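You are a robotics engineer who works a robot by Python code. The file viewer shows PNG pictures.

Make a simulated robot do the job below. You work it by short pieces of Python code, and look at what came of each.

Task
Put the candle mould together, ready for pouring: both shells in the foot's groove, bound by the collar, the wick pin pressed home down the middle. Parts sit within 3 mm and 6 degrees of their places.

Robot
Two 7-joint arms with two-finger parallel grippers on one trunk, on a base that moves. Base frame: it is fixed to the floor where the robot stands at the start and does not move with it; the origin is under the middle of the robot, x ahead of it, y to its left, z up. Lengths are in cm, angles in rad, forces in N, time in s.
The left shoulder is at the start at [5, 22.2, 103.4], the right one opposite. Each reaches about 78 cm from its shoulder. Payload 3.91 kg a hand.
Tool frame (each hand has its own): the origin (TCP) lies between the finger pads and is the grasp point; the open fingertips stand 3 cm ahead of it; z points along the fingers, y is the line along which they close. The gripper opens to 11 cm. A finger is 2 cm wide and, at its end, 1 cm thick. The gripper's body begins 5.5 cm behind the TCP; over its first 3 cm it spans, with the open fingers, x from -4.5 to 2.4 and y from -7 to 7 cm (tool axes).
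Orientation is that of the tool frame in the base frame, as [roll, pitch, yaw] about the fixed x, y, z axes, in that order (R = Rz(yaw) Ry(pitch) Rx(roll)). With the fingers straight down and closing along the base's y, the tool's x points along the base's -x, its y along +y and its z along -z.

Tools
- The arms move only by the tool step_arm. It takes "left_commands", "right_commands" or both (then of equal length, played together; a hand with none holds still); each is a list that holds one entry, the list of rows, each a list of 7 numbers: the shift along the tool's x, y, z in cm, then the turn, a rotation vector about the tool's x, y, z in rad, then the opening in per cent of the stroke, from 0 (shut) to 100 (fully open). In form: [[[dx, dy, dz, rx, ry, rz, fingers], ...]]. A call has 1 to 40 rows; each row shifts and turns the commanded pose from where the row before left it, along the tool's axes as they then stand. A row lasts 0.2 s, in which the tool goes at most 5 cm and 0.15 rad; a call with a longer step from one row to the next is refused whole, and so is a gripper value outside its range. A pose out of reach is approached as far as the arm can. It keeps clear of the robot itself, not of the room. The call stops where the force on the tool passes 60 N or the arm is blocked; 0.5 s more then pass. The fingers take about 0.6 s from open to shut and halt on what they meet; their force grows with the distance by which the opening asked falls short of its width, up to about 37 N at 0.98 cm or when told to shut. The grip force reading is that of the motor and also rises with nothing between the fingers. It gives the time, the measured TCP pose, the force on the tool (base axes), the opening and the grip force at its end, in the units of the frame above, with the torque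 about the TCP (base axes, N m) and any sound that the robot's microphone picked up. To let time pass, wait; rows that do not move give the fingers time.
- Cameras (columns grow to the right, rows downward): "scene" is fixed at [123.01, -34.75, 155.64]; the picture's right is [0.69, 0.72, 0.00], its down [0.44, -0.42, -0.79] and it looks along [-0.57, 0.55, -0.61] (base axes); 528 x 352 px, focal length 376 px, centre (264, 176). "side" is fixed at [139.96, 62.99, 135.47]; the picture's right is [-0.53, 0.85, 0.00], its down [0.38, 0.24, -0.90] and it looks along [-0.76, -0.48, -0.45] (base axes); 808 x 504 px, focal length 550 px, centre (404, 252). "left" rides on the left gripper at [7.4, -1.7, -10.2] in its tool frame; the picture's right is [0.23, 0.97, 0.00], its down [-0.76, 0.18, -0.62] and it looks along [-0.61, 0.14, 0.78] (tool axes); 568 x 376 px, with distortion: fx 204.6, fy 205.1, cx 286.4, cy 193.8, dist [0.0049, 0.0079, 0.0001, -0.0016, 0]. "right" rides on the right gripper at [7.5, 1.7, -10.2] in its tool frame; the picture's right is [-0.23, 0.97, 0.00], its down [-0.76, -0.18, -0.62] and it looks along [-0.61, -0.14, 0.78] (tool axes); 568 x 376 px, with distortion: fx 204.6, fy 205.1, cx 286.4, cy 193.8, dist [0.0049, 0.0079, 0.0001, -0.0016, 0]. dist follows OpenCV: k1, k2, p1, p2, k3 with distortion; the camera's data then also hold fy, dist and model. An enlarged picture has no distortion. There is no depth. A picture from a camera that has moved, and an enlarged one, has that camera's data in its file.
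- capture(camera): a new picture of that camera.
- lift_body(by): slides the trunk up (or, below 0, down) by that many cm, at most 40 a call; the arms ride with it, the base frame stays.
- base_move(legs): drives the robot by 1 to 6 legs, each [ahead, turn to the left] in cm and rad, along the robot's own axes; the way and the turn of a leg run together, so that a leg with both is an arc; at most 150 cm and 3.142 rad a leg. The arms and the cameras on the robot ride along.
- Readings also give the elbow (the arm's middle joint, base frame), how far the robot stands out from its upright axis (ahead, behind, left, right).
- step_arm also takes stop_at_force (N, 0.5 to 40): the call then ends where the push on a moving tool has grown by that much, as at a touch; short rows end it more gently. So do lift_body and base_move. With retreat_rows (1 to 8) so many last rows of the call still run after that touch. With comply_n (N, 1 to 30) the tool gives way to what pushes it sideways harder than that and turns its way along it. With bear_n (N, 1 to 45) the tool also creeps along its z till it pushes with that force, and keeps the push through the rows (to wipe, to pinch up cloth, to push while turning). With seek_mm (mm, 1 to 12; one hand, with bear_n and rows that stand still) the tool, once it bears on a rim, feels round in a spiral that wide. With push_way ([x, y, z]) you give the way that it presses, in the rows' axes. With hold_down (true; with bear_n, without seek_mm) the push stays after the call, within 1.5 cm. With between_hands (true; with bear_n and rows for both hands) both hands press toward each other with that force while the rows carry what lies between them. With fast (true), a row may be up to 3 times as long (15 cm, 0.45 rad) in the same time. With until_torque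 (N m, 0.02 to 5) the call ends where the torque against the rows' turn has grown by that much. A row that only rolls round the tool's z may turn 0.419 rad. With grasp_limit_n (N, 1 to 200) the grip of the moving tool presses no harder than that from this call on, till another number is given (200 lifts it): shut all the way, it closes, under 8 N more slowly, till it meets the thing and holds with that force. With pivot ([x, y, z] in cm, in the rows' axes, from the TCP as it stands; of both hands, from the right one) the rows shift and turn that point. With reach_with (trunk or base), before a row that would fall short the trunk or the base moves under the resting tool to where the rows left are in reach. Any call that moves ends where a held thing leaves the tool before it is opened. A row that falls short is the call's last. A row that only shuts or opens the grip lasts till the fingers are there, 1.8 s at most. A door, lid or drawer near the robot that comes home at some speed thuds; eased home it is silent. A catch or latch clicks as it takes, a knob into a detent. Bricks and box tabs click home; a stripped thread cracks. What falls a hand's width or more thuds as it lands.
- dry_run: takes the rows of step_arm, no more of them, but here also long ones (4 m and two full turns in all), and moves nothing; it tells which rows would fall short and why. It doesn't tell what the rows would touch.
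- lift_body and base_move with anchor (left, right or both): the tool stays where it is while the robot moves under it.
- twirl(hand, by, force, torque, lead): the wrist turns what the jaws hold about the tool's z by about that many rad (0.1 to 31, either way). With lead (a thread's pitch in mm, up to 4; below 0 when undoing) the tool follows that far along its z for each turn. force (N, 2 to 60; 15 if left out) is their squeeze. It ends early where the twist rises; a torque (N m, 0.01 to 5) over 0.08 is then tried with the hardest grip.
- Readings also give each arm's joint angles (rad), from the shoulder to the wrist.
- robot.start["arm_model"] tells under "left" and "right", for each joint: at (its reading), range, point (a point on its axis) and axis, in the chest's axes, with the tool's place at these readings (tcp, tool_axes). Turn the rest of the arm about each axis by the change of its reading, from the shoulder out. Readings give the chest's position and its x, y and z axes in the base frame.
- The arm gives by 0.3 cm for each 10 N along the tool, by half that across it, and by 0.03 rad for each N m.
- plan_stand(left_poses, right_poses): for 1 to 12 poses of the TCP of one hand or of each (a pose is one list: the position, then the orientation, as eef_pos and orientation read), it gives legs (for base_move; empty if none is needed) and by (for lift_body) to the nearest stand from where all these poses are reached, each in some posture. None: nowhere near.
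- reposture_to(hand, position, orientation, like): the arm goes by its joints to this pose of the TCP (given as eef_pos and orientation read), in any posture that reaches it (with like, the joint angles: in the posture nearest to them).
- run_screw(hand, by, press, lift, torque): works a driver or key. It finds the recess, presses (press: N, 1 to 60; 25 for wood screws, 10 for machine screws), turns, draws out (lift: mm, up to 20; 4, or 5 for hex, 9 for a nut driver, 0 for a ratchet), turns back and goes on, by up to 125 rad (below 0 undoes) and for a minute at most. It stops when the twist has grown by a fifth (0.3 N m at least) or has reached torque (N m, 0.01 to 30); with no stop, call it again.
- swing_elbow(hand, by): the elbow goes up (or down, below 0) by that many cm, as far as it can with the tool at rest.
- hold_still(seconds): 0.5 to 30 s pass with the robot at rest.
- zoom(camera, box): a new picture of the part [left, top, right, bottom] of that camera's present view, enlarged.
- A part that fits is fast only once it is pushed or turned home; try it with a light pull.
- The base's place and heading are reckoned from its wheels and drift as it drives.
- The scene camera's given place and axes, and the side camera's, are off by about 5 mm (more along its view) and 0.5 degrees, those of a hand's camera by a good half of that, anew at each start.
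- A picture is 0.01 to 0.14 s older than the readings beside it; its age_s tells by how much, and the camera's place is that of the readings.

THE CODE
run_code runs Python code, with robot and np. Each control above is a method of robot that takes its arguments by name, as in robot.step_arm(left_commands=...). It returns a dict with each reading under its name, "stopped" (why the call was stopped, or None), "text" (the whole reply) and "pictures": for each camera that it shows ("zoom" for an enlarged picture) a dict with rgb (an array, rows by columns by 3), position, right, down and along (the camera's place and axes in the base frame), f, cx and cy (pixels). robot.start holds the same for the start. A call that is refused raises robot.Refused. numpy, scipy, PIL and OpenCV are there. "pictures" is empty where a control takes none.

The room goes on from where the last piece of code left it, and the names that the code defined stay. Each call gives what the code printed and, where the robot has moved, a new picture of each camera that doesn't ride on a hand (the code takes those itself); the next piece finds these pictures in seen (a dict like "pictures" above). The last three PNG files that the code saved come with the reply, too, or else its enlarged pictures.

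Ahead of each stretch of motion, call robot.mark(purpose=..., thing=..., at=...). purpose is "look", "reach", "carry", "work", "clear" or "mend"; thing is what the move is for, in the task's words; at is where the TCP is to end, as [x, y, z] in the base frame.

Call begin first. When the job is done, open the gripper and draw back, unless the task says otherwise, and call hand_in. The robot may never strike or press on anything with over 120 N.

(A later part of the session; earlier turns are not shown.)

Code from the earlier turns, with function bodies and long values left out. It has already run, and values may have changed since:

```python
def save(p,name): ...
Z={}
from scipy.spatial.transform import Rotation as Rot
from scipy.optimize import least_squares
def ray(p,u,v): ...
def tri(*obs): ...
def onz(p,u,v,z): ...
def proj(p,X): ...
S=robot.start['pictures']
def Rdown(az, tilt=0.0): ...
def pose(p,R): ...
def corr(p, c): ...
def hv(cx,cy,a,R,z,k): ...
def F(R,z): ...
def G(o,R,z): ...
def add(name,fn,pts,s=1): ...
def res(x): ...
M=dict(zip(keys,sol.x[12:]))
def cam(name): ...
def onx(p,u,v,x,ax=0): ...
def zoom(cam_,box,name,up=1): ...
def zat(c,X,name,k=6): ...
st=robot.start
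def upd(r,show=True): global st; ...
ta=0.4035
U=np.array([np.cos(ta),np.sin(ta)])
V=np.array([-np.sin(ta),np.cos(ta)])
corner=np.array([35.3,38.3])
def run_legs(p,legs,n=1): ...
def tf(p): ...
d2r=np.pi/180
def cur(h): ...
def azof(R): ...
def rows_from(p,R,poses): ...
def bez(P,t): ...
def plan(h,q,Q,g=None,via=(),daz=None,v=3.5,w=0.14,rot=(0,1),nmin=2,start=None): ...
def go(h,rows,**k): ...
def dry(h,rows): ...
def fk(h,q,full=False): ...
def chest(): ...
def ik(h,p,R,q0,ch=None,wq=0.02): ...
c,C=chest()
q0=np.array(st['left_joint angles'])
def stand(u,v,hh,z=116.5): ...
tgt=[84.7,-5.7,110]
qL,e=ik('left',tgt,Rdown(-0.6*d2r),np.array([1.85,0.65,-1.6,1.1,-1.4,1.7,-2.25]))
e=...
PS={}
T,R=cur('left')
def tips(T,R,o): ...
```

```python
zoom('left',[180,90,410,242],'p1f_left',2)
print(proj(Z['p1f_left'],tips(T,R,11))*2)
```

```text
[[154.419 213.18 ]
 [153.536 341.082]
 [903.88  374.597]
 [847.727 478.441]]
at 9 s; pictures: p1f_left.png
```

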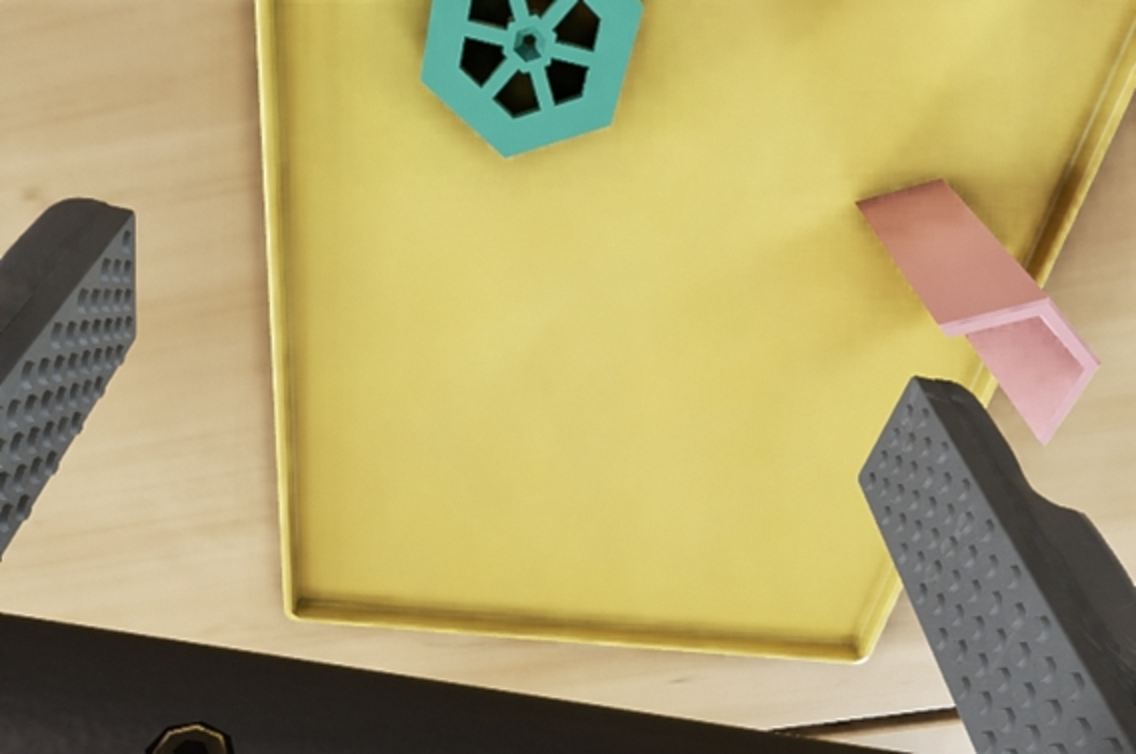

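```python
OPEN={'p1':10.98}
def Wp(o,R_,z,k): return G(o,R_,z)(M,k)
# observations: (picture, pose, kind, point, uv)
OB=[]
def ft(name,ps,lst,s=1):
    for sy,sx,u,v in lst: OB.append((name,ps,'tip',(sy,sx),np.array([u,v])/s))
def wp(name,ps,lst,s=2):
    for X,u,v in lst: OB.append((name,ps,'w',np.array(X),np.array([u,v])/s))
ft('p1_side','p1',[(-1,1,285,302),(-1,-1,225,320),(1,-1,510,391)])
ft('p1_scene','p1',[(-1,-1,268,688),(1,1,689,321),(1,-1,757,372)],2)
ft('p1f_left','p1',[(-1,1,134,210),(-1,-1,136,336),(1,1,915,376),(1,-1,858,478)],2)
wp('p1_left','p1',[(Wp('c','Rc','zc',k),*uv) for k,uv in enumerate([(143,623),(254,589),(287,465),(198,366),(75,409),(55,541)])])
wp('p1_left','p1',[(Wp('a','Rs','zs',k),*uv) for k,uv in enumerate([(843,420),(996,332),(1065,149),(958,50)])])
wp('p1_left','p1',[(Wp('a','Rs','z0',0),681,355),(Wp('a','Rs','z0',3),741,79),([M['px'],M['py'],M['zh']],458,140)])
wp('p1f_left','p1',[(Wp('b','Rs','z0',3),855,203),(Wp('b','Rs','z0',2),944,179),(Wp('b','Rs','zs',1),1101,364),(Wp('b','Rs','zs',0),1045,445)])
def solve(poses,c0,mount0=np.zeros(6),ms=(0.25,0.005)):
    c0=np.array(c0,float)
    ob=[o for o in OB if o[1] in poses]
    def f(x):
        Rw=Rot.from_rotvec(x[3:6]).as_matrix(); r=[]
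        for name,ps,kind,pt,uv in ob:
            T,R=PS[ps]; c=name.split('_')[-1]
            if kind=='tip': Xr=T+R@[pt[1]*x[13],pt[0]*(OPEN[ps]/2+x[12]),3]; Xw=c0+Rw@(Xr-c0)+x[:3]
            else: Xw=pt; Xr=c0+Rw.T@(Xw-x[:3]-c0)
            if c in('side','scene'): r.append(proj(cam(name),Xw)[0]-uv)
            else: r.append(proj(corr(Z[name],np.concatenate([R@x[14:17],R@x[17:20]])),Xr)[0]-uv)
        r.append(np.concatenate([x[3:5]/0.004,[x[5]/0.05,(x[12]-0.2)/0.1,(x[13]-1)/0.05],(x[14:17]-mount0[:3])/ms[0],(x[17:20]-mount0[3:])/ms[1]]))
        return np.concatenate(r)
    x0=np.zeros(20);x0[12]=.2;x0[13]=1
    s=least_squares(f,x0,loss='soft_l1',x_scale='jac');x=s.x
    print('off',x[:3],'rot deg',x[3:6]/d2r,'e,w',x[12:14],'mount',x[14:17],x[17:]/d2r,'rms',np.sqrt(np.mean(s.fun[:-11]**2)))
    for o,e in zip(ob,s.fun[:-11].reshape(-1,2)):
        if np.abs(e).max()>1.6: print('  ',o[0],o[3],e)
    Rw=Rot.from_rotvec(x[3:6]).as_matrix()
    return x,(lambda X:c0+Rw.T@(np.array(X)-x[:3]-c0))
x1,toR=solve(['p1'],[84.7,-5.7,100])
print('collar',toR([M['cx'],M['cy'],M['zc']]),(M['ca']-x1[5])/d2r,'tray z',toR([M['cx'],M['cy'],M['z0']]))
```

```text
off [ 0.003 -1.027  0.241] rot deg [ 0.212  0.031 -0.171] e,w [0.075 0.963] mount [-0.218  0.128  0.323] [0.033 0.09  0.178] rms 0.5504008013958426
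   p1_side (-1, -1) [ 1.895 -0.034]
collar [84.933 -5.468 88.487] -0.4450820396459538 tray z [84.934 -5.475 86.532]
at 9 s; pictures: none, as the robot has not moved
```

```python
robot.mark(purpose='reach',thing='collar',at=[84.93,-5.47,89.9])
rows=plan('left',[84.93,-5.47,89.9],Rdown(-0.45*d2r),g=70,v=2.8)
dry('left',rows)
r=go('left',rows)
PS['p2']=cur('left');OPEN['p2']=st['left_opening']
zat('side',[84.93,-6.45,89],'p2')
zat('scene',[84.93,-6.45,89],'p2')
zoom('left',[180,90,410,242],'p2_left',2);
```

```text
11 every row is in reach
stop: None | t 11.2 left [85.   -5.6  89.88] az -0.61 z [-0.003  0.001 -1.   ] F [0.1, -1.2, -0.2] M [-0.02, -0.03, -0.01] open 7.74 0.0 q [1.477, 0.653, -1.672, 1.096, -1.566, 1.4, -2.232] chest [22.19, -5.23, 116.48]
    ["left joints allow a turn about the tool's z of: [0.698, -5.236]"]
at 11 s; pictures: scene, side, p2_side.png, p2_scene.png, p2_left.png
```

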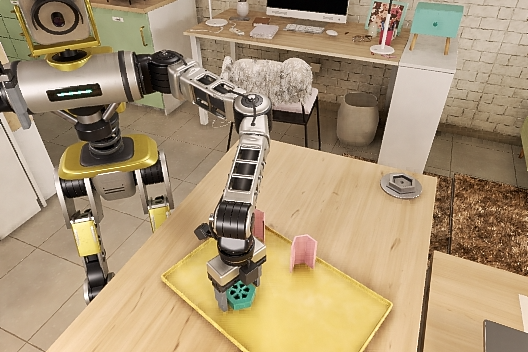

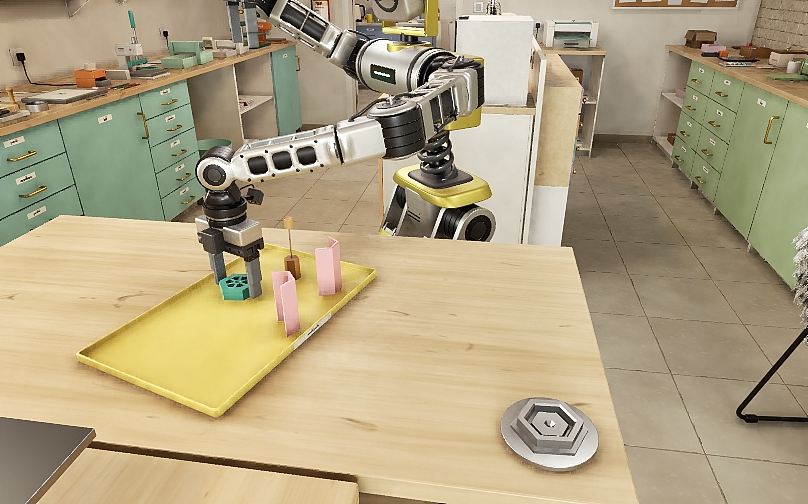

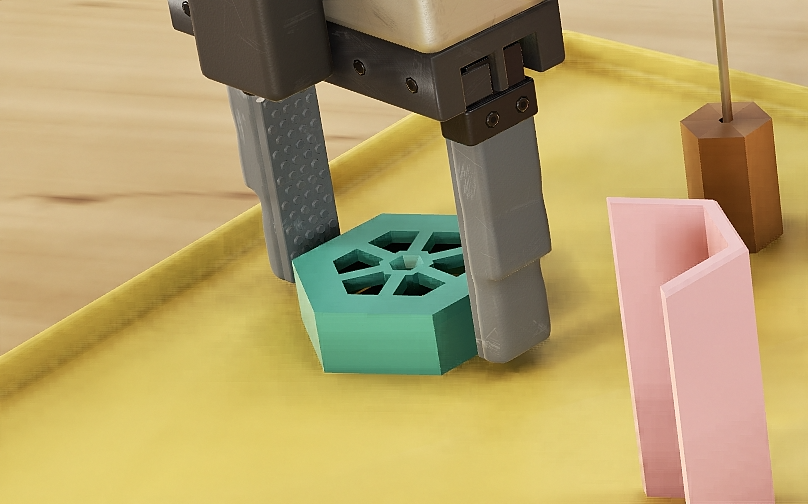

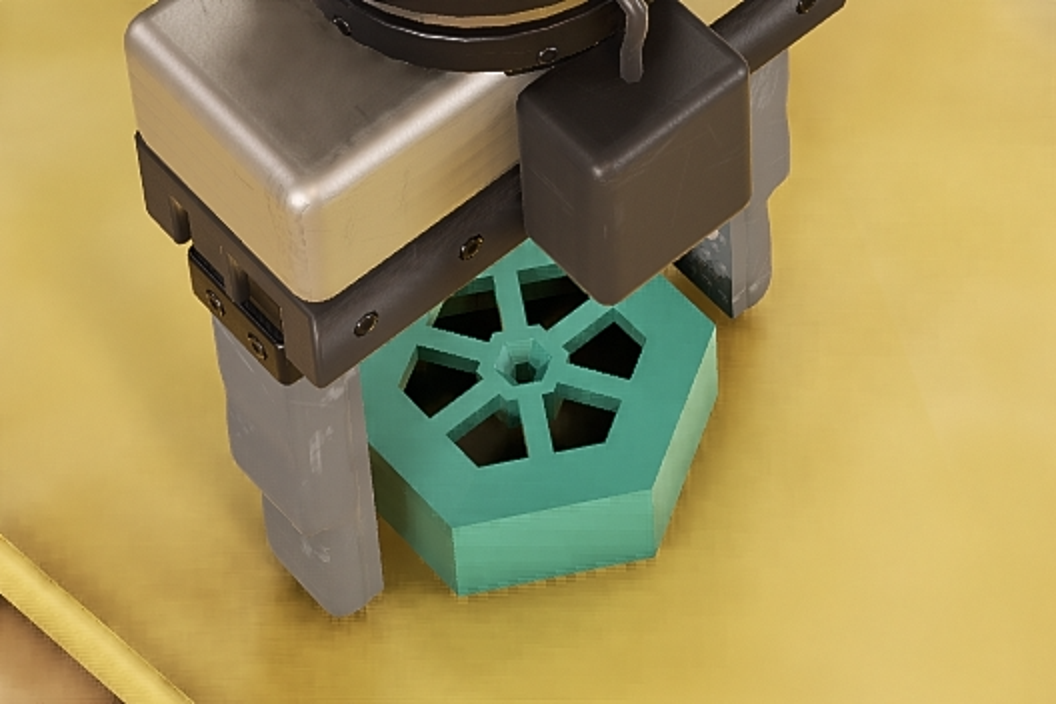

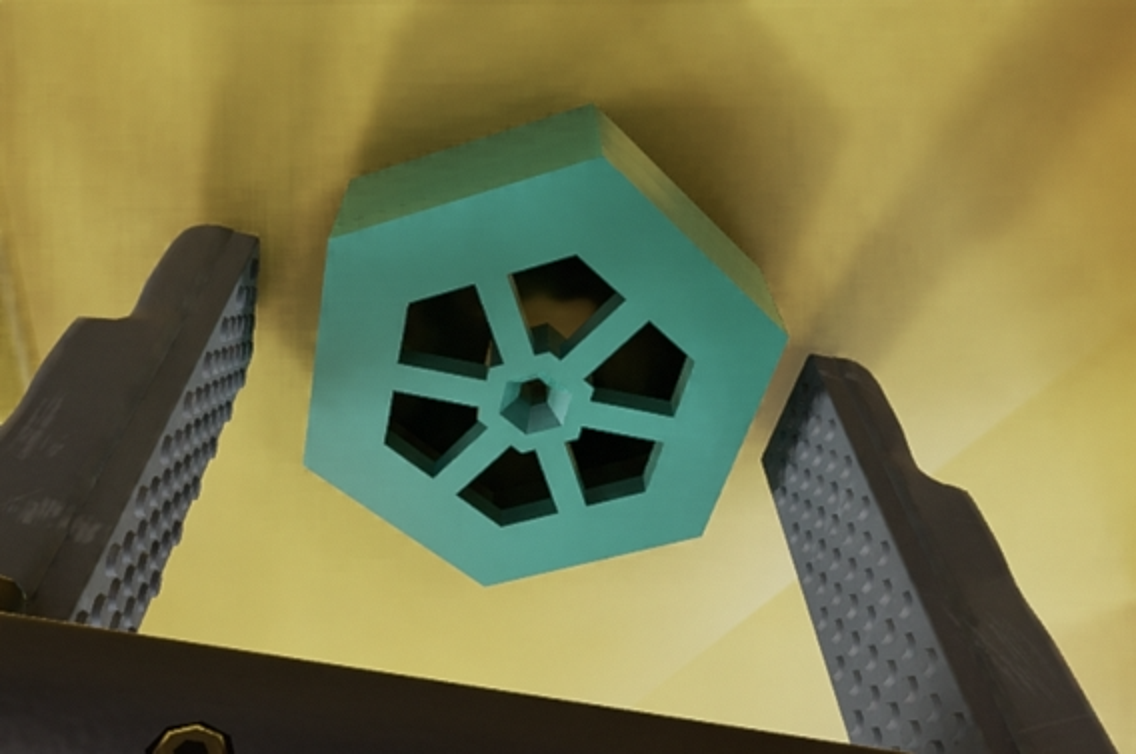

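```python
ft('p2_left','p2',[(-1,1,259,238),(1,1,811,354),(1,-1,761,459)],2)
wp('p2_left','p2',[(Wp('c','Rc','zc',k),*uv) for k,uv in enumerate([(485,586),(702,535),(789,334),(602,157),(329,239),(304,464)])])
wp('p2_left','p2',[(Wp('c','Rc','z0',3),593,103),(Wp('c','Rc','z0',4),349,181)])
ft('p2_scene','p2',[(-1,-1,384,592),(1,-1,734,320)],2)
ft('p2_side','p2',[(1,-1,478,357)])
x1,toR=solve(['p1','p2'],[84.7,-5.7,100])
MOUNT={'left':x1[14:20]}
cc=toR([M['cx'],M['cy'],M['zc']]);print('collar',cc,(M['ca']-x1[5])/d2r)
T,R=cur('left');print(R.T@(cc-T))
d=R.T@(cc-T)
r=go('left',[[0,float(d[1]),0,0,0,0,60],[0,0,0,0,0,0,0]],grasp_limit_n=28)
PS['p3']=cur('left');OPEN['p3']=st['left_opening']
zoom('left',[180,90,410,242],'p3_left',2);
```

```text
off [ 0.049 -1.006  0.285] rot deg [ 0.29  -0.107 -0.165] e,w [0.086 0.954] mount [-0.235  0.124  0.242] [0.167 0.255 0.182] rms 1.3365541918342667
   p1_side (-1, 1) [-1.828 -1.631]
   p1f_left (-1, 1) [ 1.915 -0.014]
   p2_left (-1, 1) [-2.641 -1.356]
   p2_left (1, 1) [-2.23  -0.523]
   p2_left [88.325 -6.49  88.728] [-0.641  2.577]
   p2_left [86.659 -3.532 88.728] [0.806 2.492]
   p2_left [83.264 -3.495 88.728] [1.689 2.2  ]
   p2_left [83.201 -9.375 88.728] [-1.91   0.851]
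   p2_left [86.596 -9.412 88.728] [-2.249  2.357]
   p2_scene (-1, -1) [0.11  3.713]
   p2_scene (1, -1) [0.299 3.754]
   p2_side (1, -1) [0.284 4.696]
collar [84.859 -5.506 88.442] -0.4502456196366355
[0.138 0.092 1.438]
stop: None | t 12.4 left [85.01 -5.48 89.88] az -0.61 z [-0.003  0.003 -1.   ] F [0.5, -0.4, -0.5] M [-0.01, 0.01, -0.04] open 5.82 24.9 q [1.477, 0.656, -1.672, 1.1, -1.566, 1.4, -2.234] chest [22.19, -5.22, 116.48]
    ["left joints allow a turn about the tool's z of: [0.698, -5.236]"]
at 12 s; pictures: scene, side, p3_left.png
```

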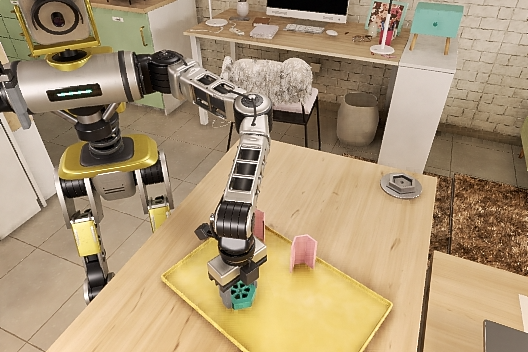

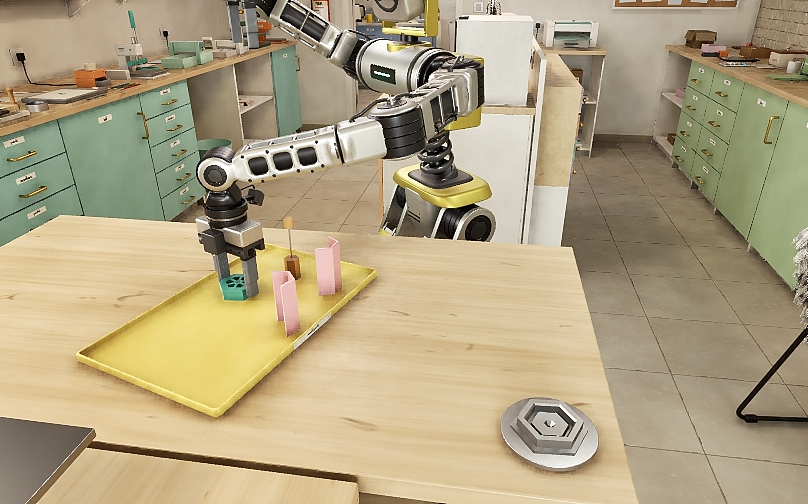

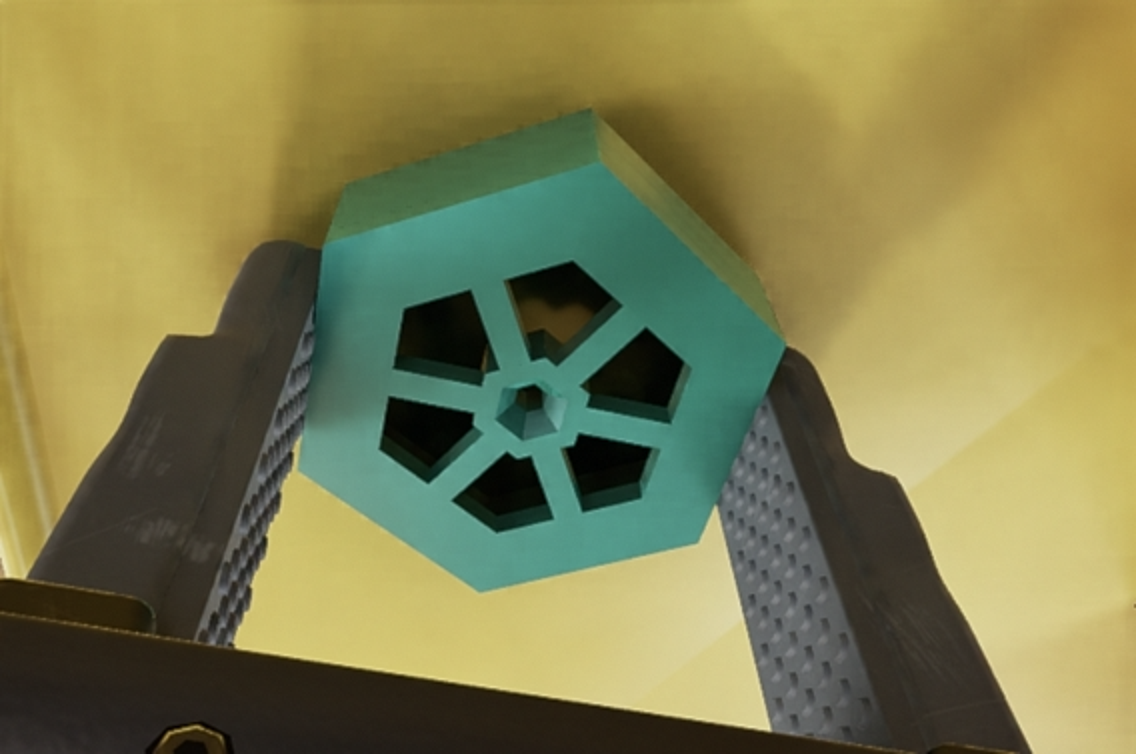

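```python
T,R=cur('left')
robot.mark(purpose='carry',thing='collar',at=[77,-1.5,112])
rows=plan('left',[77,-1.5,112],R,via=[T+[0,0,12],T+[0,0,20]])
dry('left',rows)
r=go('left',rows)
zoom('left',[180,90,410,242],'p4_left',2);
assert abs(st['left_opening']-5.82)<0.15
robot.mark(purpose='reach',thing='first shell',at=[87.35,10.2,95.5])
r=upd(robot.base_move(legs=[[0,1.47]]))
print(tf(np.array(st['robot x, y, heading'])))
```

```text
12 every row is in reach
stop: None | t 15.2 left [ 76.98  -1.44 111.89] az -0.61 z [-0.001  0.001 -1.   ] F [0.4, 0.4, -0.6] M [-0.02, 0.01, 0.03] open 5.82 24.7 q [1.904, 0.887, -1.564, 1.534, -1.365, 1.843, -2.004] chest [22.13, -5.26, 116.12]
    ["left joints allow a turn about the tool's z of: [0.873, -5.061]"]
stopped: None | t 19.2
left [24.5, 49.5, 111.97] [3.139, 0.002, -1.694] F [0.2, 0.4, -0.7] M [-0.01, 0.0, 0.0] open 5.82 24.9 q [1.902, 0.885, -1.562, 1.532, -1.367, 1.841, -2.004] elb [-1.23, 39.18, 122.84]
right [50.92, 23.11, 126.45] [3.14, 0.001, -2.154] F [-0.3, -1.6, 0.3] M [0.01, -0.04, 0.02] open 11.03 0.0 q [2.157, 0.384, -1.395, 1.405, -1.051, 2.016, -1.951] elb [64.2, 1.14, 132.13]
base [22.29, -5.0, 0.986] chest [22.1, -5.25, 116.12] out [51.8, 29.3, 50.2, 38.2]
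[-28.966 -34.714   0.583]
at 19 s; pictures: scene, side, p4_left.png
```

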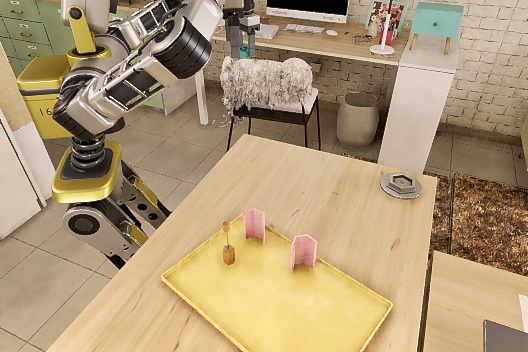

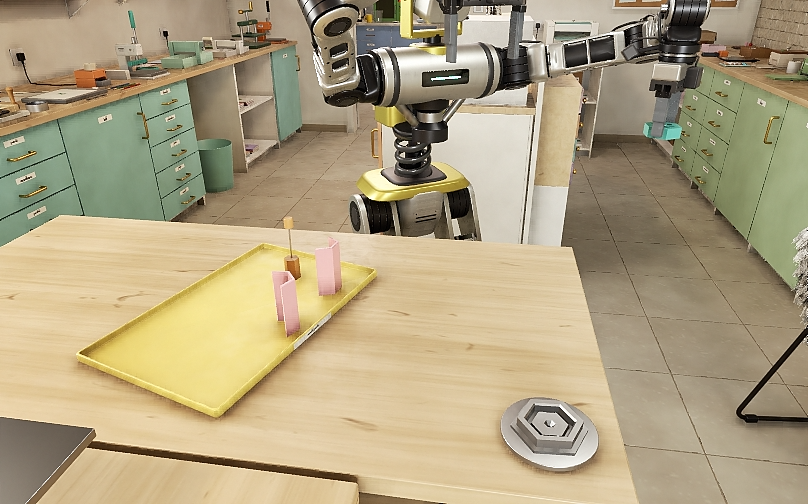

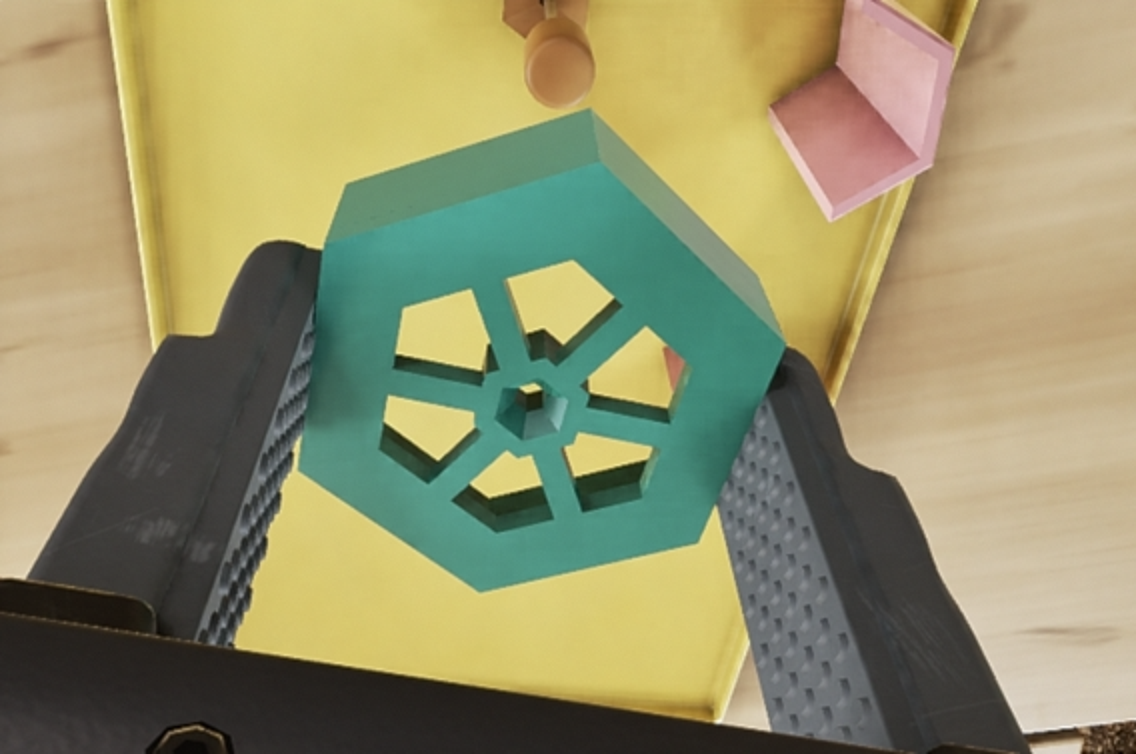

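```python
nB=M['ba']+np.pi/2; gB=np.array([M['bx']+2.32*np.cos(nB),M['by']+2.32*np.sin(nB),M['zs']+0.17])
t=toR(gB);print(t)
azB=M['ba']-x1[5]-np.pi
T,R=cur('right')
robot.mark(purpose='reach',thing='first shell',at=[float(t[0]),float(t[1]),95.8])
rows=plan('right',[t[0],t[1],101],Rdown(azB),g=20,via=[[t[0]-3,t[1]+1,120]],daz=azB-azof(R),w=0.148)
dry('right',rows)
```

```text
[87.314 10.173 95.376]
25 every row is in reach
at 19 s; pictures: scene, side
```

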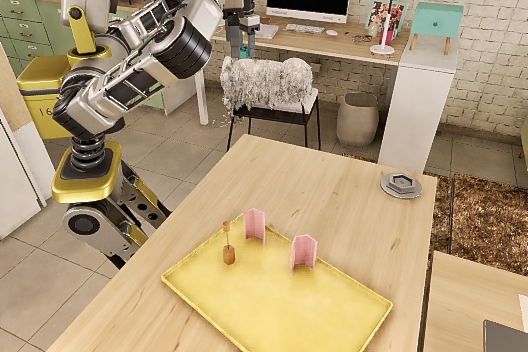

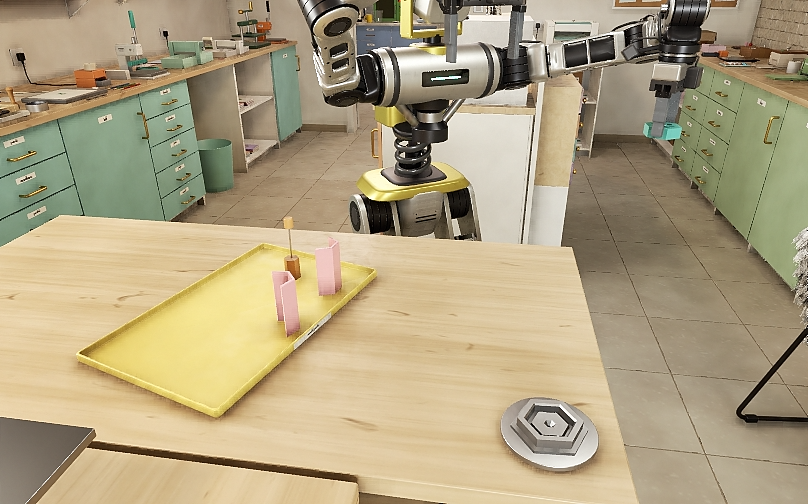

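```python
r=go('right',rows)
def snap(n,h,X,box=[180,70,410,222]):
    PS[n]=cur(h);OPEN[n]=st[h+'_opening']
    zat('side',X,n);zat('scene',X,n);zoom(h,box,n+'_'+h,2)
snap('q1','right',gB+[0,0,2.5])
```

```text
stop: None | t 24.4 right [ 87.45   9.96 101.03] az -121.73 z [ 0.002 -0.001 -1.   ] F [1.3, 1.1, 0.4] M [-0.01, 0.01, 0.01] open 2.26 0.0 q [2.014, 1.059, -2.131, 1.244, -1.318, 1.485, 0.082] chest [22.09, -5.24, 116.09]
    ["right joints allow a turn about the tool's z of: [2.967, -2.967]"]
at 24 s; pictures: scene, side, q1_side.png, q1_scene.png, q1_right.png
```

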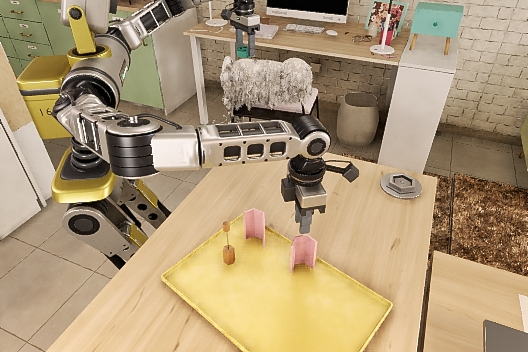

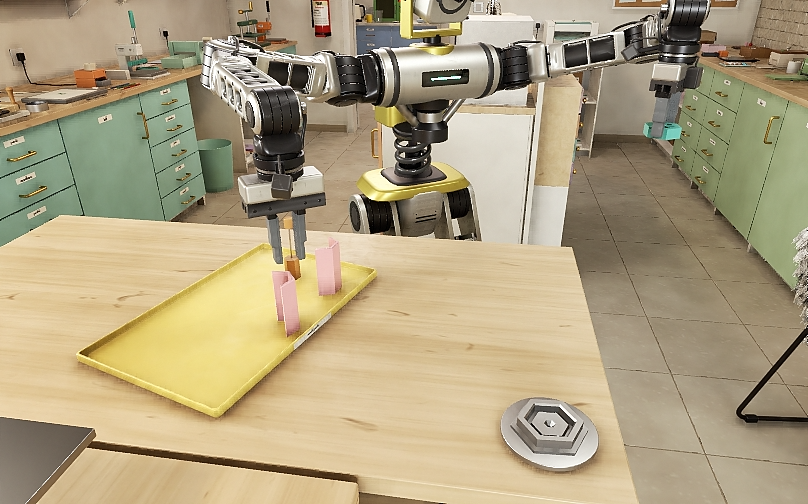

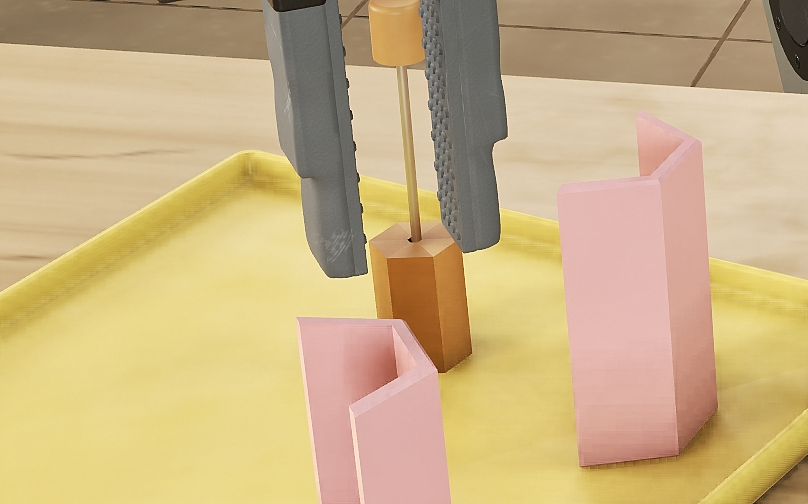

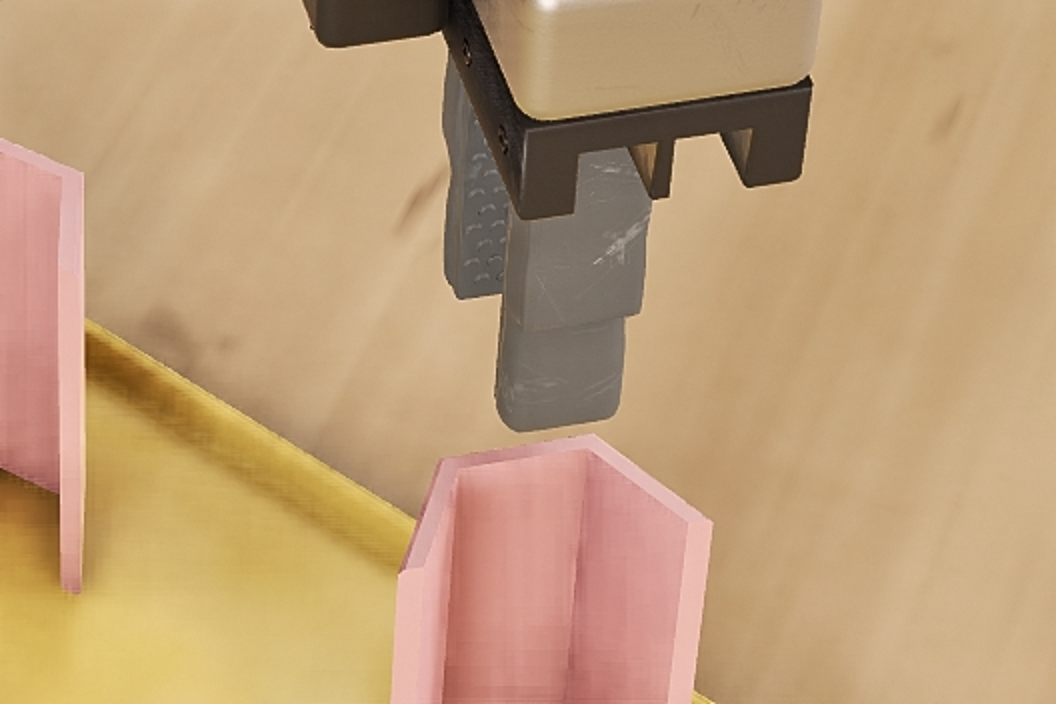

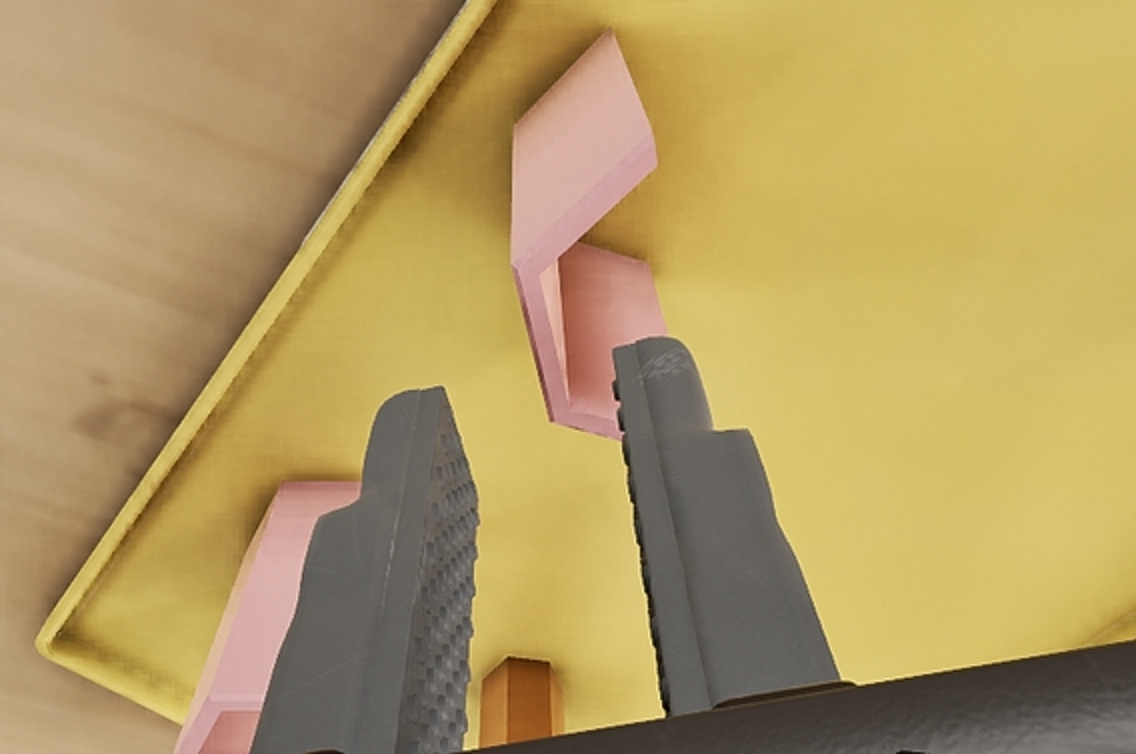

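```python
s0=robot.start
PS['r0']=(np.array(s0['right_eef_pos']),Rot.from_euler('xyz',s0['right_orientation']).as_matrix());OPEN['r0']=11.03
ft('fing_right','r0',[(-1,1,291,317),(-1,-1,324,380),(1,1,789,206),(1,-1,787,284)],2)
ft('q1_side','q1',[(1,1,367,273),(-1,1,462,252)])
ft('q1_scene','q1',[(-1,-1,457,299)],2)
ft('q1_right','q1',[(-1,1,442,386),(-1,-1,479,492),(1,1,613,349)],2)
wp('q1_right','q1',[(Wp('b','Rs','z0',0),612,28),(Wp('b','Rs','z0',1),514,126),(Wp('b','Rs','zs',0),652,131),(Wp('b','Rs','zs',1),511,265),(Wp('b','Rs','zs',2),549,421),(Wp('a','Rs','z0',1),281,482)])
x2,toR=solve(['r0','q1'],[87.4,10,98])
print(toR(gB),(M['ba']-x2[5])/d2r-180, toR(gB*[1,1,0]+[0,0,M['z0']]))
T,R=cur('right')
pc=corr(Z['q1_right'],np.concatenate([R@x2[14:17],R@x2[17:20]]))
zz=toR(gB)[2]
for uv in [(657,165),(539,275),(569,406),(519,271),(555,420)]: print(R.T@(onz(pc,uv[0]/2,uv[1]/2,zz)-T))
for k in range(4): print(k,R.T@(toR(Wp('b','Rs','zs',k))-T))
```

```text
off [-0.076 -0.793  0.396] rot deg [-0.032 -0.006  0.212] e,w [0.08  0.956] mount [-0.498 -0.4   -0.229] [-0.05  -0.132  0.063] rms 1.2459517293032942
   fing_right (-1, 1) [-1.875 -3.541]
   fing_right (-1, -1) [-1.054 -1.734]
   fing_right (1, 1) [ 0.383 -3.039]
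   q1_right (-1, -1) [-0.007  2.945]
[87.493  9.978 95.351] -121.90057192363591 [87.492  9.983 86.378]
[2.481 2.345 5.686]
[1.258 0.264 5.68 ]
[-1.113  0.269  5.68 ]
[ 1.394 -0.032  5.679]
[-1.323 -0.025  5.679]
0 [2.884 2.341 5.855]
1 [ 1.465 -0.135  5.848]
2 [-1.389 -0.143  5.85 ]
3 [-2.823  2.324  5.858]
at 24 s; pictures: none, as the robot has not moved
```

```python
MOUNT['right']=x2[14:20]
tg=T+R@[0.05,0.065,5.68]; tg[2]=95.45
rows=plan('right',tg,Rdown(-121.85*d2r),g=14,v=1.6)
r=go('right',rows)
snap('q2','right',gB+[0,0,-1])
```

```text
stop: None | t 25.9 right [87.51  9.87 95.59] az -121.62 z [-0.    -0.003 -1.   ] F [-0.8, -0.4, -0.4] M [-0.01, 0.0, 0.01] open 1.64 0.1 q [1.894, 1.063, -2.138, 1.248, -1.33, 1.358, 0.082] chest [22.09, -5.24, 116.09]
    ["right joints allow a turn about the tool's z of: [2.967, -2.967]"]
at 26 s; pictures: scene, side, q2_side.png, q2_scene.png, q2_right.png
```

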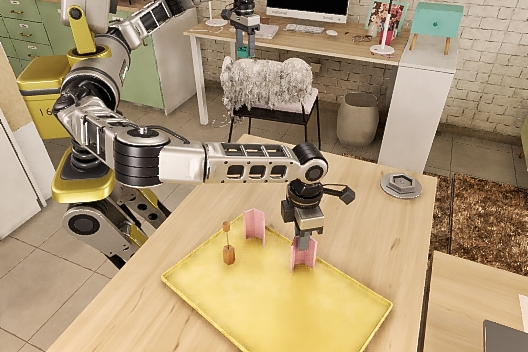

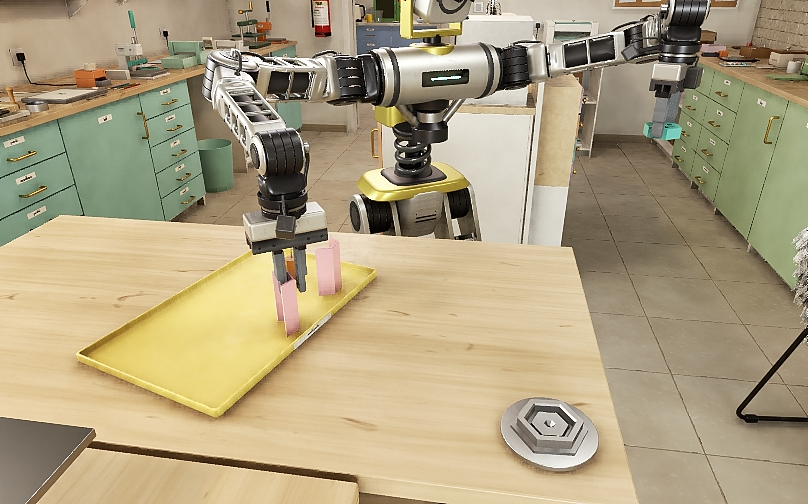

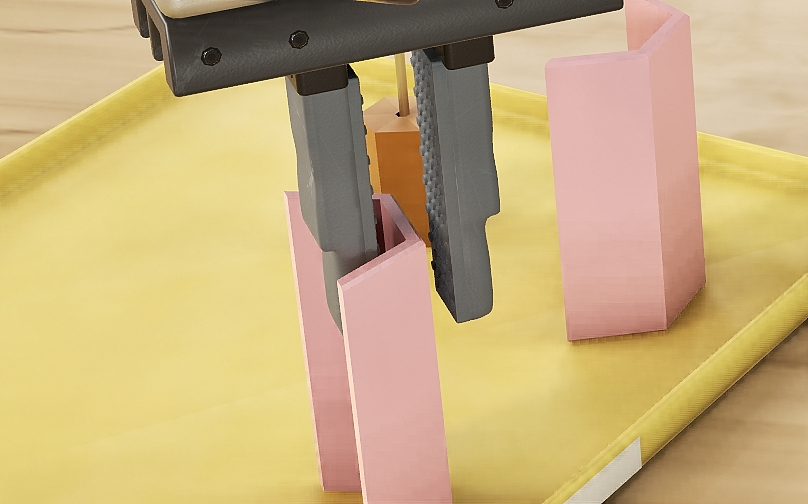

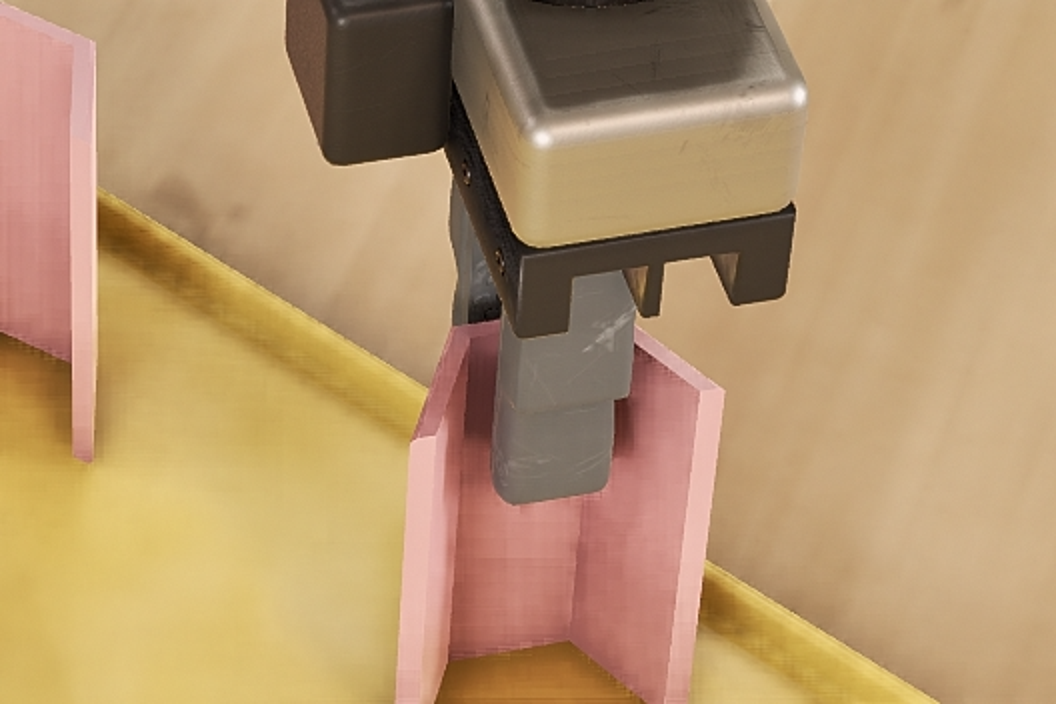

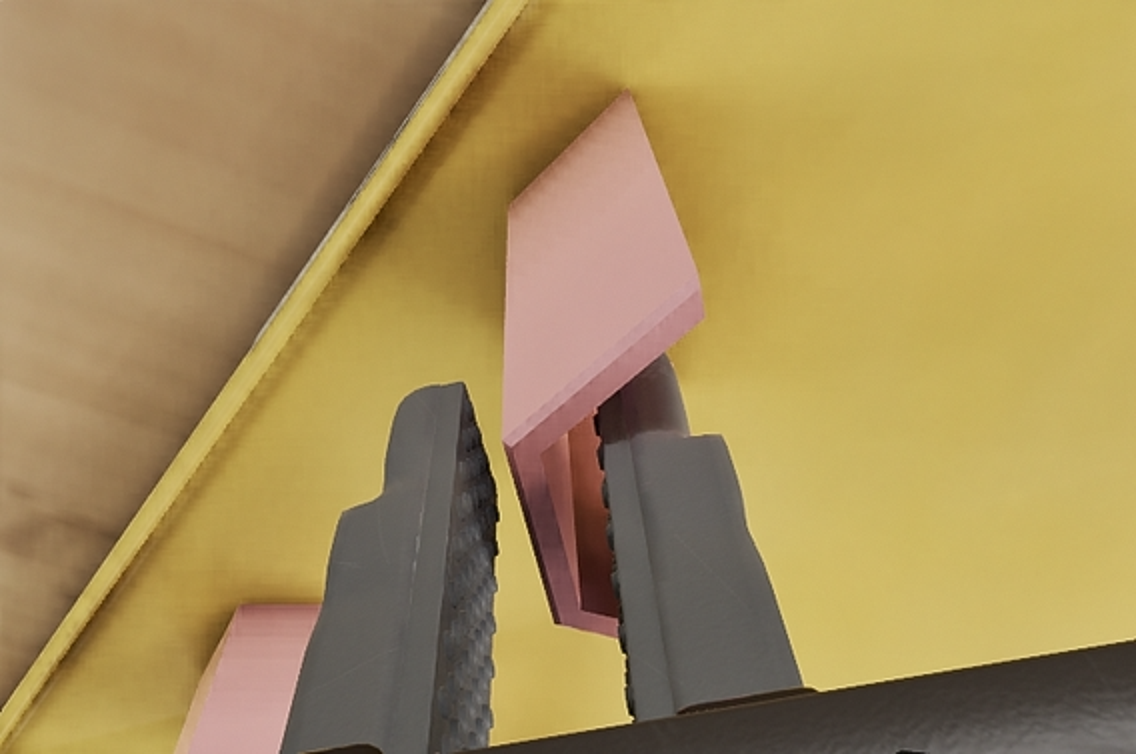

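```python
for n,ps in [('q1_right','q1'),('q2_right','q2'),('fing_right','r0')]:
    T,R=PS[ps];p=Z[n];print(R.T@(p['position']-T),R.T@p['right'],R.T@p['along'])
ft('q2_side','q2',[(-1,1,457,323),(-1,-1,437,290)])
ft('q2_right','q2',[(-1,1,463,382),(-1,-1,497,487)],2)
wp('q2_right','q2',[(Wp('b','Rs','z0',0),628,89),(Wp('b','Rs','z0',1),509,208),(Wp('b','Rs','zs',0),697,276),(Wp('b','Rs','zs',1),503,441),(Wp('b','Rs','zs',2),555,623),(Wp('a','Rs','z0',1),240,604)])
x2,toR=solve(['r0','q1','q2'],[87.4,10,98])
MOUNT['right']=x2[14:20]
def toolcam(name,ps):
    T,R=PS[ps];p=dict(Z[name]);p['position']=R.T@(p['position']-T)
    for k in ['right','down','along']: p[k]=R.T@p[k]
    return corr(p,MOUNT[name.split('_')[-1]])
pc=toolcam('q2_right','q2');T,R=cur('right');zz=(R.T@(toR(gB)-T))[2]
for uv in [(705,315),(541,454),(580,607),(511,447),(562,623)]: print(onz(pc,uv[0]/2,uv[1]/2,zz))
for k in range(4): print(k,R.T@(toR(Wp('b','Rs','zs',k))-T))
```

```text
[  7.591   1.787 -10.075] [-0.226  0.974  0.002] [-0.608 -0.143  0.781]
[  7.499   1.546 -10.05 ] [-0.229  0.974  0.001] [-0.606 -0.143  0.783]
[  7.411   1.752 -10.023] [-0.226  0.974 -0.   ] [-0.608 -0.141  0.781]
off [-0.118 -0.725  0.333] rot deg [ 0.35  -2.171  0.194] e,w [0.161 0.931] mount [-0.123  0.109 -0.014] [ 1.607 -1.761  0.212] rms 2.1350883638304086
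   fing_right (-1, 1) [-4.21  -3.742]
   fing_right (-1, -1) [-3.482 -3.74 ]
   q1_side (-1, 1) [6.732 1.996]
   q1_right (-1, 1) [-4.476  2.161]
   q1_right (-1, -1) [-5.815  1.782]
   q1_right (1, 1) [-1.423  2.49 ]
   q1_right [90.891 10.392 86.773] [-1.646  0.745]
   q1_right [90.891 10.392 95.576] [-1.478  2.887]
   q2_side (-1, 1) [-1.914 -0.312]
   q2_side (-1, -1) [-2.614  1.598]
   q2_right (-1, 1) [ 2.801 -0.48 ]
   q2_right (-1, -1) [1.952 0.579]
   q2_right [88.039 10.477 86.773] [ 0.799 -1.955]
   q2_right [86.54   8.048 95.576] [ 0.438 -1.66 ]
[2.509 2.243 0.179]
[1.221 0.166 0.179]
[-1.188  0.147  0.179]
[ 1.391 -0.155  0.179]
[-1.412 -0.145  0.179]
0 [2.819 2.253 0.484]
1 [ 1.405 -0.224  0.376]
2 [-1.448 -0.236  0.313]
3 [-2.887  2.228  0.357]
at 26 s; pictures: none, as the robot has not moved
```

```python
def camT(p): return np.array(p['position']),np.array([p['right'],p['down'],p['along']]).T
R=PS['q1'][1]
print('cmd',np.array(rows)[:,:6].sum(0))
print('cam',R.T@(Z['q2_right']['position']-Z['q1_right']['position']),'tcp',R.T@(PS['q2'][0]-PS['q1'][0]))
for n,ps in [('p1_left','p1'),('p2_left','p2'),('p3_left','p3')]:
    T,R=PS[ps];p=Z[n];print(R.T@(p['position']-T),p['position'],T)
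for h in ['left','right']:
    T=np.array(s0[h+'_eef_pos']);R=Rot.from_euler('xyz',s0[h+'_orientation']).as_matrix();print(h,R.T@(S[h]['position']-T))
c,C=chest()
for q in [[2.014, 1.059, -2.131, 1.244, -1.318, 1.485, 0.082],[1.894, 1.063, -2.138, 1.248, -1.33, 1.358, 0.082]]: print(c+C@fk('right',np.array(q))[0])
print(Z['q1_right']['position'],Z['q2_right']['position'])
```

```text
cmd [ 0.05   0.071  5.58   0.003 -0.     0.002]
cam [-0.103 -0.162  5.49 ] tcp [-0.045  0.084  5.44 ]
[  7.374  -1.857 -10.214] [ 77.29  -7.41 120.32] [ 84.67  -5.61 110.1 ]
[  7.352  -1.802 -10.179] [ 77.66  -7.33 100.08] [85.   -5.6  89.88]
[  7.423  -1.722 -10.272] [ 77.6   -7.15 100.17] [85.01 -5.48 89.88]
left [  7.419  -1.747 -10.333]
right [  7.411   1.752 -10.023]
[ 87.362  10.014 101.001]
[87.44   9.992 95.489]
[ 92.94  15.49 111.11] [ 92.76  15.48 105.62]
at 26 s; pictures: none, as the robot has not moved
```

```python
def nominal(h):
    s=1 if h=='right' else -1
    right=np.array([-0.227*s,0.974,0]);along=np.array([-0.607,-0.1418*s,0.782]);right/=np.linalg.norm(right)
    along-=right*(along@right);along/=np.linalg.norm(along)
    return np.array([7.48,1.7,-10.1]) if s==1 else np.array([7.4,-1.76,-10.24]),right,np.cross(along,right),along
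def toolcam(name,mount=None):
    h=name.split('_')[-1];p=dict(Z[name]);p['position'],p['right'],p['down'],p['along']=nominal(h)
    return corr(p,MOUNT[h] if mount is None else mount)
TW={}
def solve2(h,groups,verbose=True):
    poses=[p for g in groups for p in g];ob=[o for o in OB if o[1] in poses];n=len(poses)
    cams={o[0]:cam(o[0]) for o in ob if o[0].split('_')[-1] in('side','scene')}
    def unpack(x): return {p:(PS[p][0]+x[9+6*i:12+6*i],Rot.from_rotvec(x[12+6*i:15+6*i]).as_matrix()@PS[p][1]) for i,p in enumerate(poses)}
    def f(x):
        tw=unpack(x);r=[];tc={nm:toolcam(nm,x[:6]) for nm in set(o[0] for o in ob) if nm not in cams}
        for name,ps,kind,pt,uv in ob:
            T,R=tw[ps]
            if kind=='tip': Xt=np.array([pt[1]*x[7],pt[0]*(OPEN[ps]/2+x[6]),3]);Xw=T+R@Xt
            else: Xw=pt;Xt=R.T@(Xw-T)
            r.append((proj(cams[name],Xw) if name in cams else proj(tc[name],Xt))[0]-uv)
        r+=[x[:3]/0.25,x[3:6]/0.005,[(x[6]-0.08)/0.05,(x[7]-0.96)/0.05,x[8]]]
        for g in groups:
            D=np.array([x[9+6*poses.index(p):15+6*poses.index(p)] for p in g]);m=D.mean(0)
            P=np.array([PS[p][0] for p in g]);P=P-P.mean(0)
            r+=[((D[:,:3]-m[:3]-np.cross(m[3:],P))/0.1).ravel(),((D[:,3:]-m[3:])/0.002).ravel(),m[3:5]/0.003,[m[5]/0.1],m[:3]/10]
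        return np.concatenate(r)
    x0=np.zeros(9+6*n);x0[6:8]=[0.08,0.96]
    for i,p in enumerate(poses):
        if p in TW: x0[9+6*i:12+6*i]=TW[p][0]-PS[p][0];x0[12+6*i:15+6*i]=Rot.from_matrix(TW[p][1]@PS[p][1].T).as_rotvec()
    s=least_squares(f,x0,x_scale='jac');s=least_squares(f,s.x,loss='soft_l1',x_scale='jac');x=s.x
    MOUNT[h]=x[:6];TW.update(unpack(x))
    e=s.fun[:2*len(ob)].reshape(-1,2)
    print('mount',x[:3],x[3:6]/d2r,'e,w',x[6:8],'rms',np.sqrt(np.mean(e**2)))
    for i,p in enumerate(poses): print(' ',p,'off',x[9+6*i:12+6*i],x[12+6*i:15+6*i]/d2r,'T',TW[p][0],'az %.2f'%(azof(TW[p][1])/d2r),TW[p][1][:,2])
    for o,ee in zip(ob,e):
        if verbose and np.abs(ee).max()>1.8: print('  ',o[0],o[3],ee)
solve2('right',[['r0'],['q1','q2']])
T,R=TW['q2'];pc=toolcam('q2_right');zz=(R.T@(gB-T))[2]
for uv in [(705,315),(541,454),(580,607),(511,447),(562,623)]: print(onz(pc,uv[0]/2,uv[1]/2,zz))
for k in range(4): print(k,R.T@(Wp('b','Rs','zs',k)-T))
```

```text
mount [-0.491 -0.306 -0.172] [-0.016 -0.086  0.223] e,w [0.09  0.921] rms 0.5902624945467385
  r0 off [-0.  0. -0.] [ 0. -0.  0.] T [ 39.4   -8.5  113.44] az -0.03 [-0.001 -0.    -1.   ]
  q1 off [-0.068 -0.767  0.383] [0.034 0.008 0.235] T [ 87.382   9.193 101.413] az -121.50 [ 0.002 -0.001 -1.   ]
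  q2 off [ 0.005 -0.613  0.326] [ 0.015 -0.032  0.131] T [87.515  9.257 95.916] az -121.48 [ 0.    -0.003 -1.   ]
[2.37  2.295 0.17 ]
[1.124 0.214 0.17 ]
[-1.23   0.208  0.17 ]
[ 1.295 -0.106  0.17 ]
[-1.441 -0.079  0.17 ]
0 [2.733 2.285 0.338]
1 [ 1.315 -0.191  0.337]
2 [-1.539 -0.201  0.344]
3 [-2.975  2.265  0.352]
at 26 s; pictures: none, as the robot has not moved
```

```python
r=go('right',[[-0.08,0,0,0,0,0,9],[0,0,0,0,0,0,0]],grasp_limit_n=25)
zoom('right',[180,70,410,222],'q3_right',2)
assert 0.1<st['right_opening']<0.6
T,R=cur('right')
robot.mark(purpose='carry',thing='first shell',at=[80,16,111])
rows=plan('right',[80,16,111],R,via=[T+[0,0,8],T+[0,0,15]],v=3)
r=go('right',rows)
zoom('right',[180,70,410,222],'q4_right',2)
zat('side',[80,15.3,106],'q4');
```

```text
stop: None | t 26.8 right [87.39  9.92 95.49] az -121.62 z [-0.    -0.003 -1.   ] F [-0.8, 0.2, -0.7] M [0.0, 0.02, -0.02] open 0.3 36.7 q [1.895, 1.066, -2.138, 1.255, -1.333, 1.358, 0.086] chest [22.09, -5.24, 116.09]
    ["right joints allow a turn about the tool's z of: [2.967, -2.967]"]
stop: None | t 29.6 right [ 80.04  16.03 110.99] az -121.62 z [-0.    -0.003 -1.   ] F [0.1, 0.3, 0.2] M [0.03, -0.01, 0.01] open 0.3 23.1 q [2.15, 0.901, -2.023, 1.306, -1.241, 1.681, 0.311] chest [22.1, -5.24, 116.08]
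    ["right joints allow a turn about the tool's z of: [2.793, -3.316]"]
at 30 s; pictures: scene, side, q3_right.png, q4_right.png, q4_side.png
```

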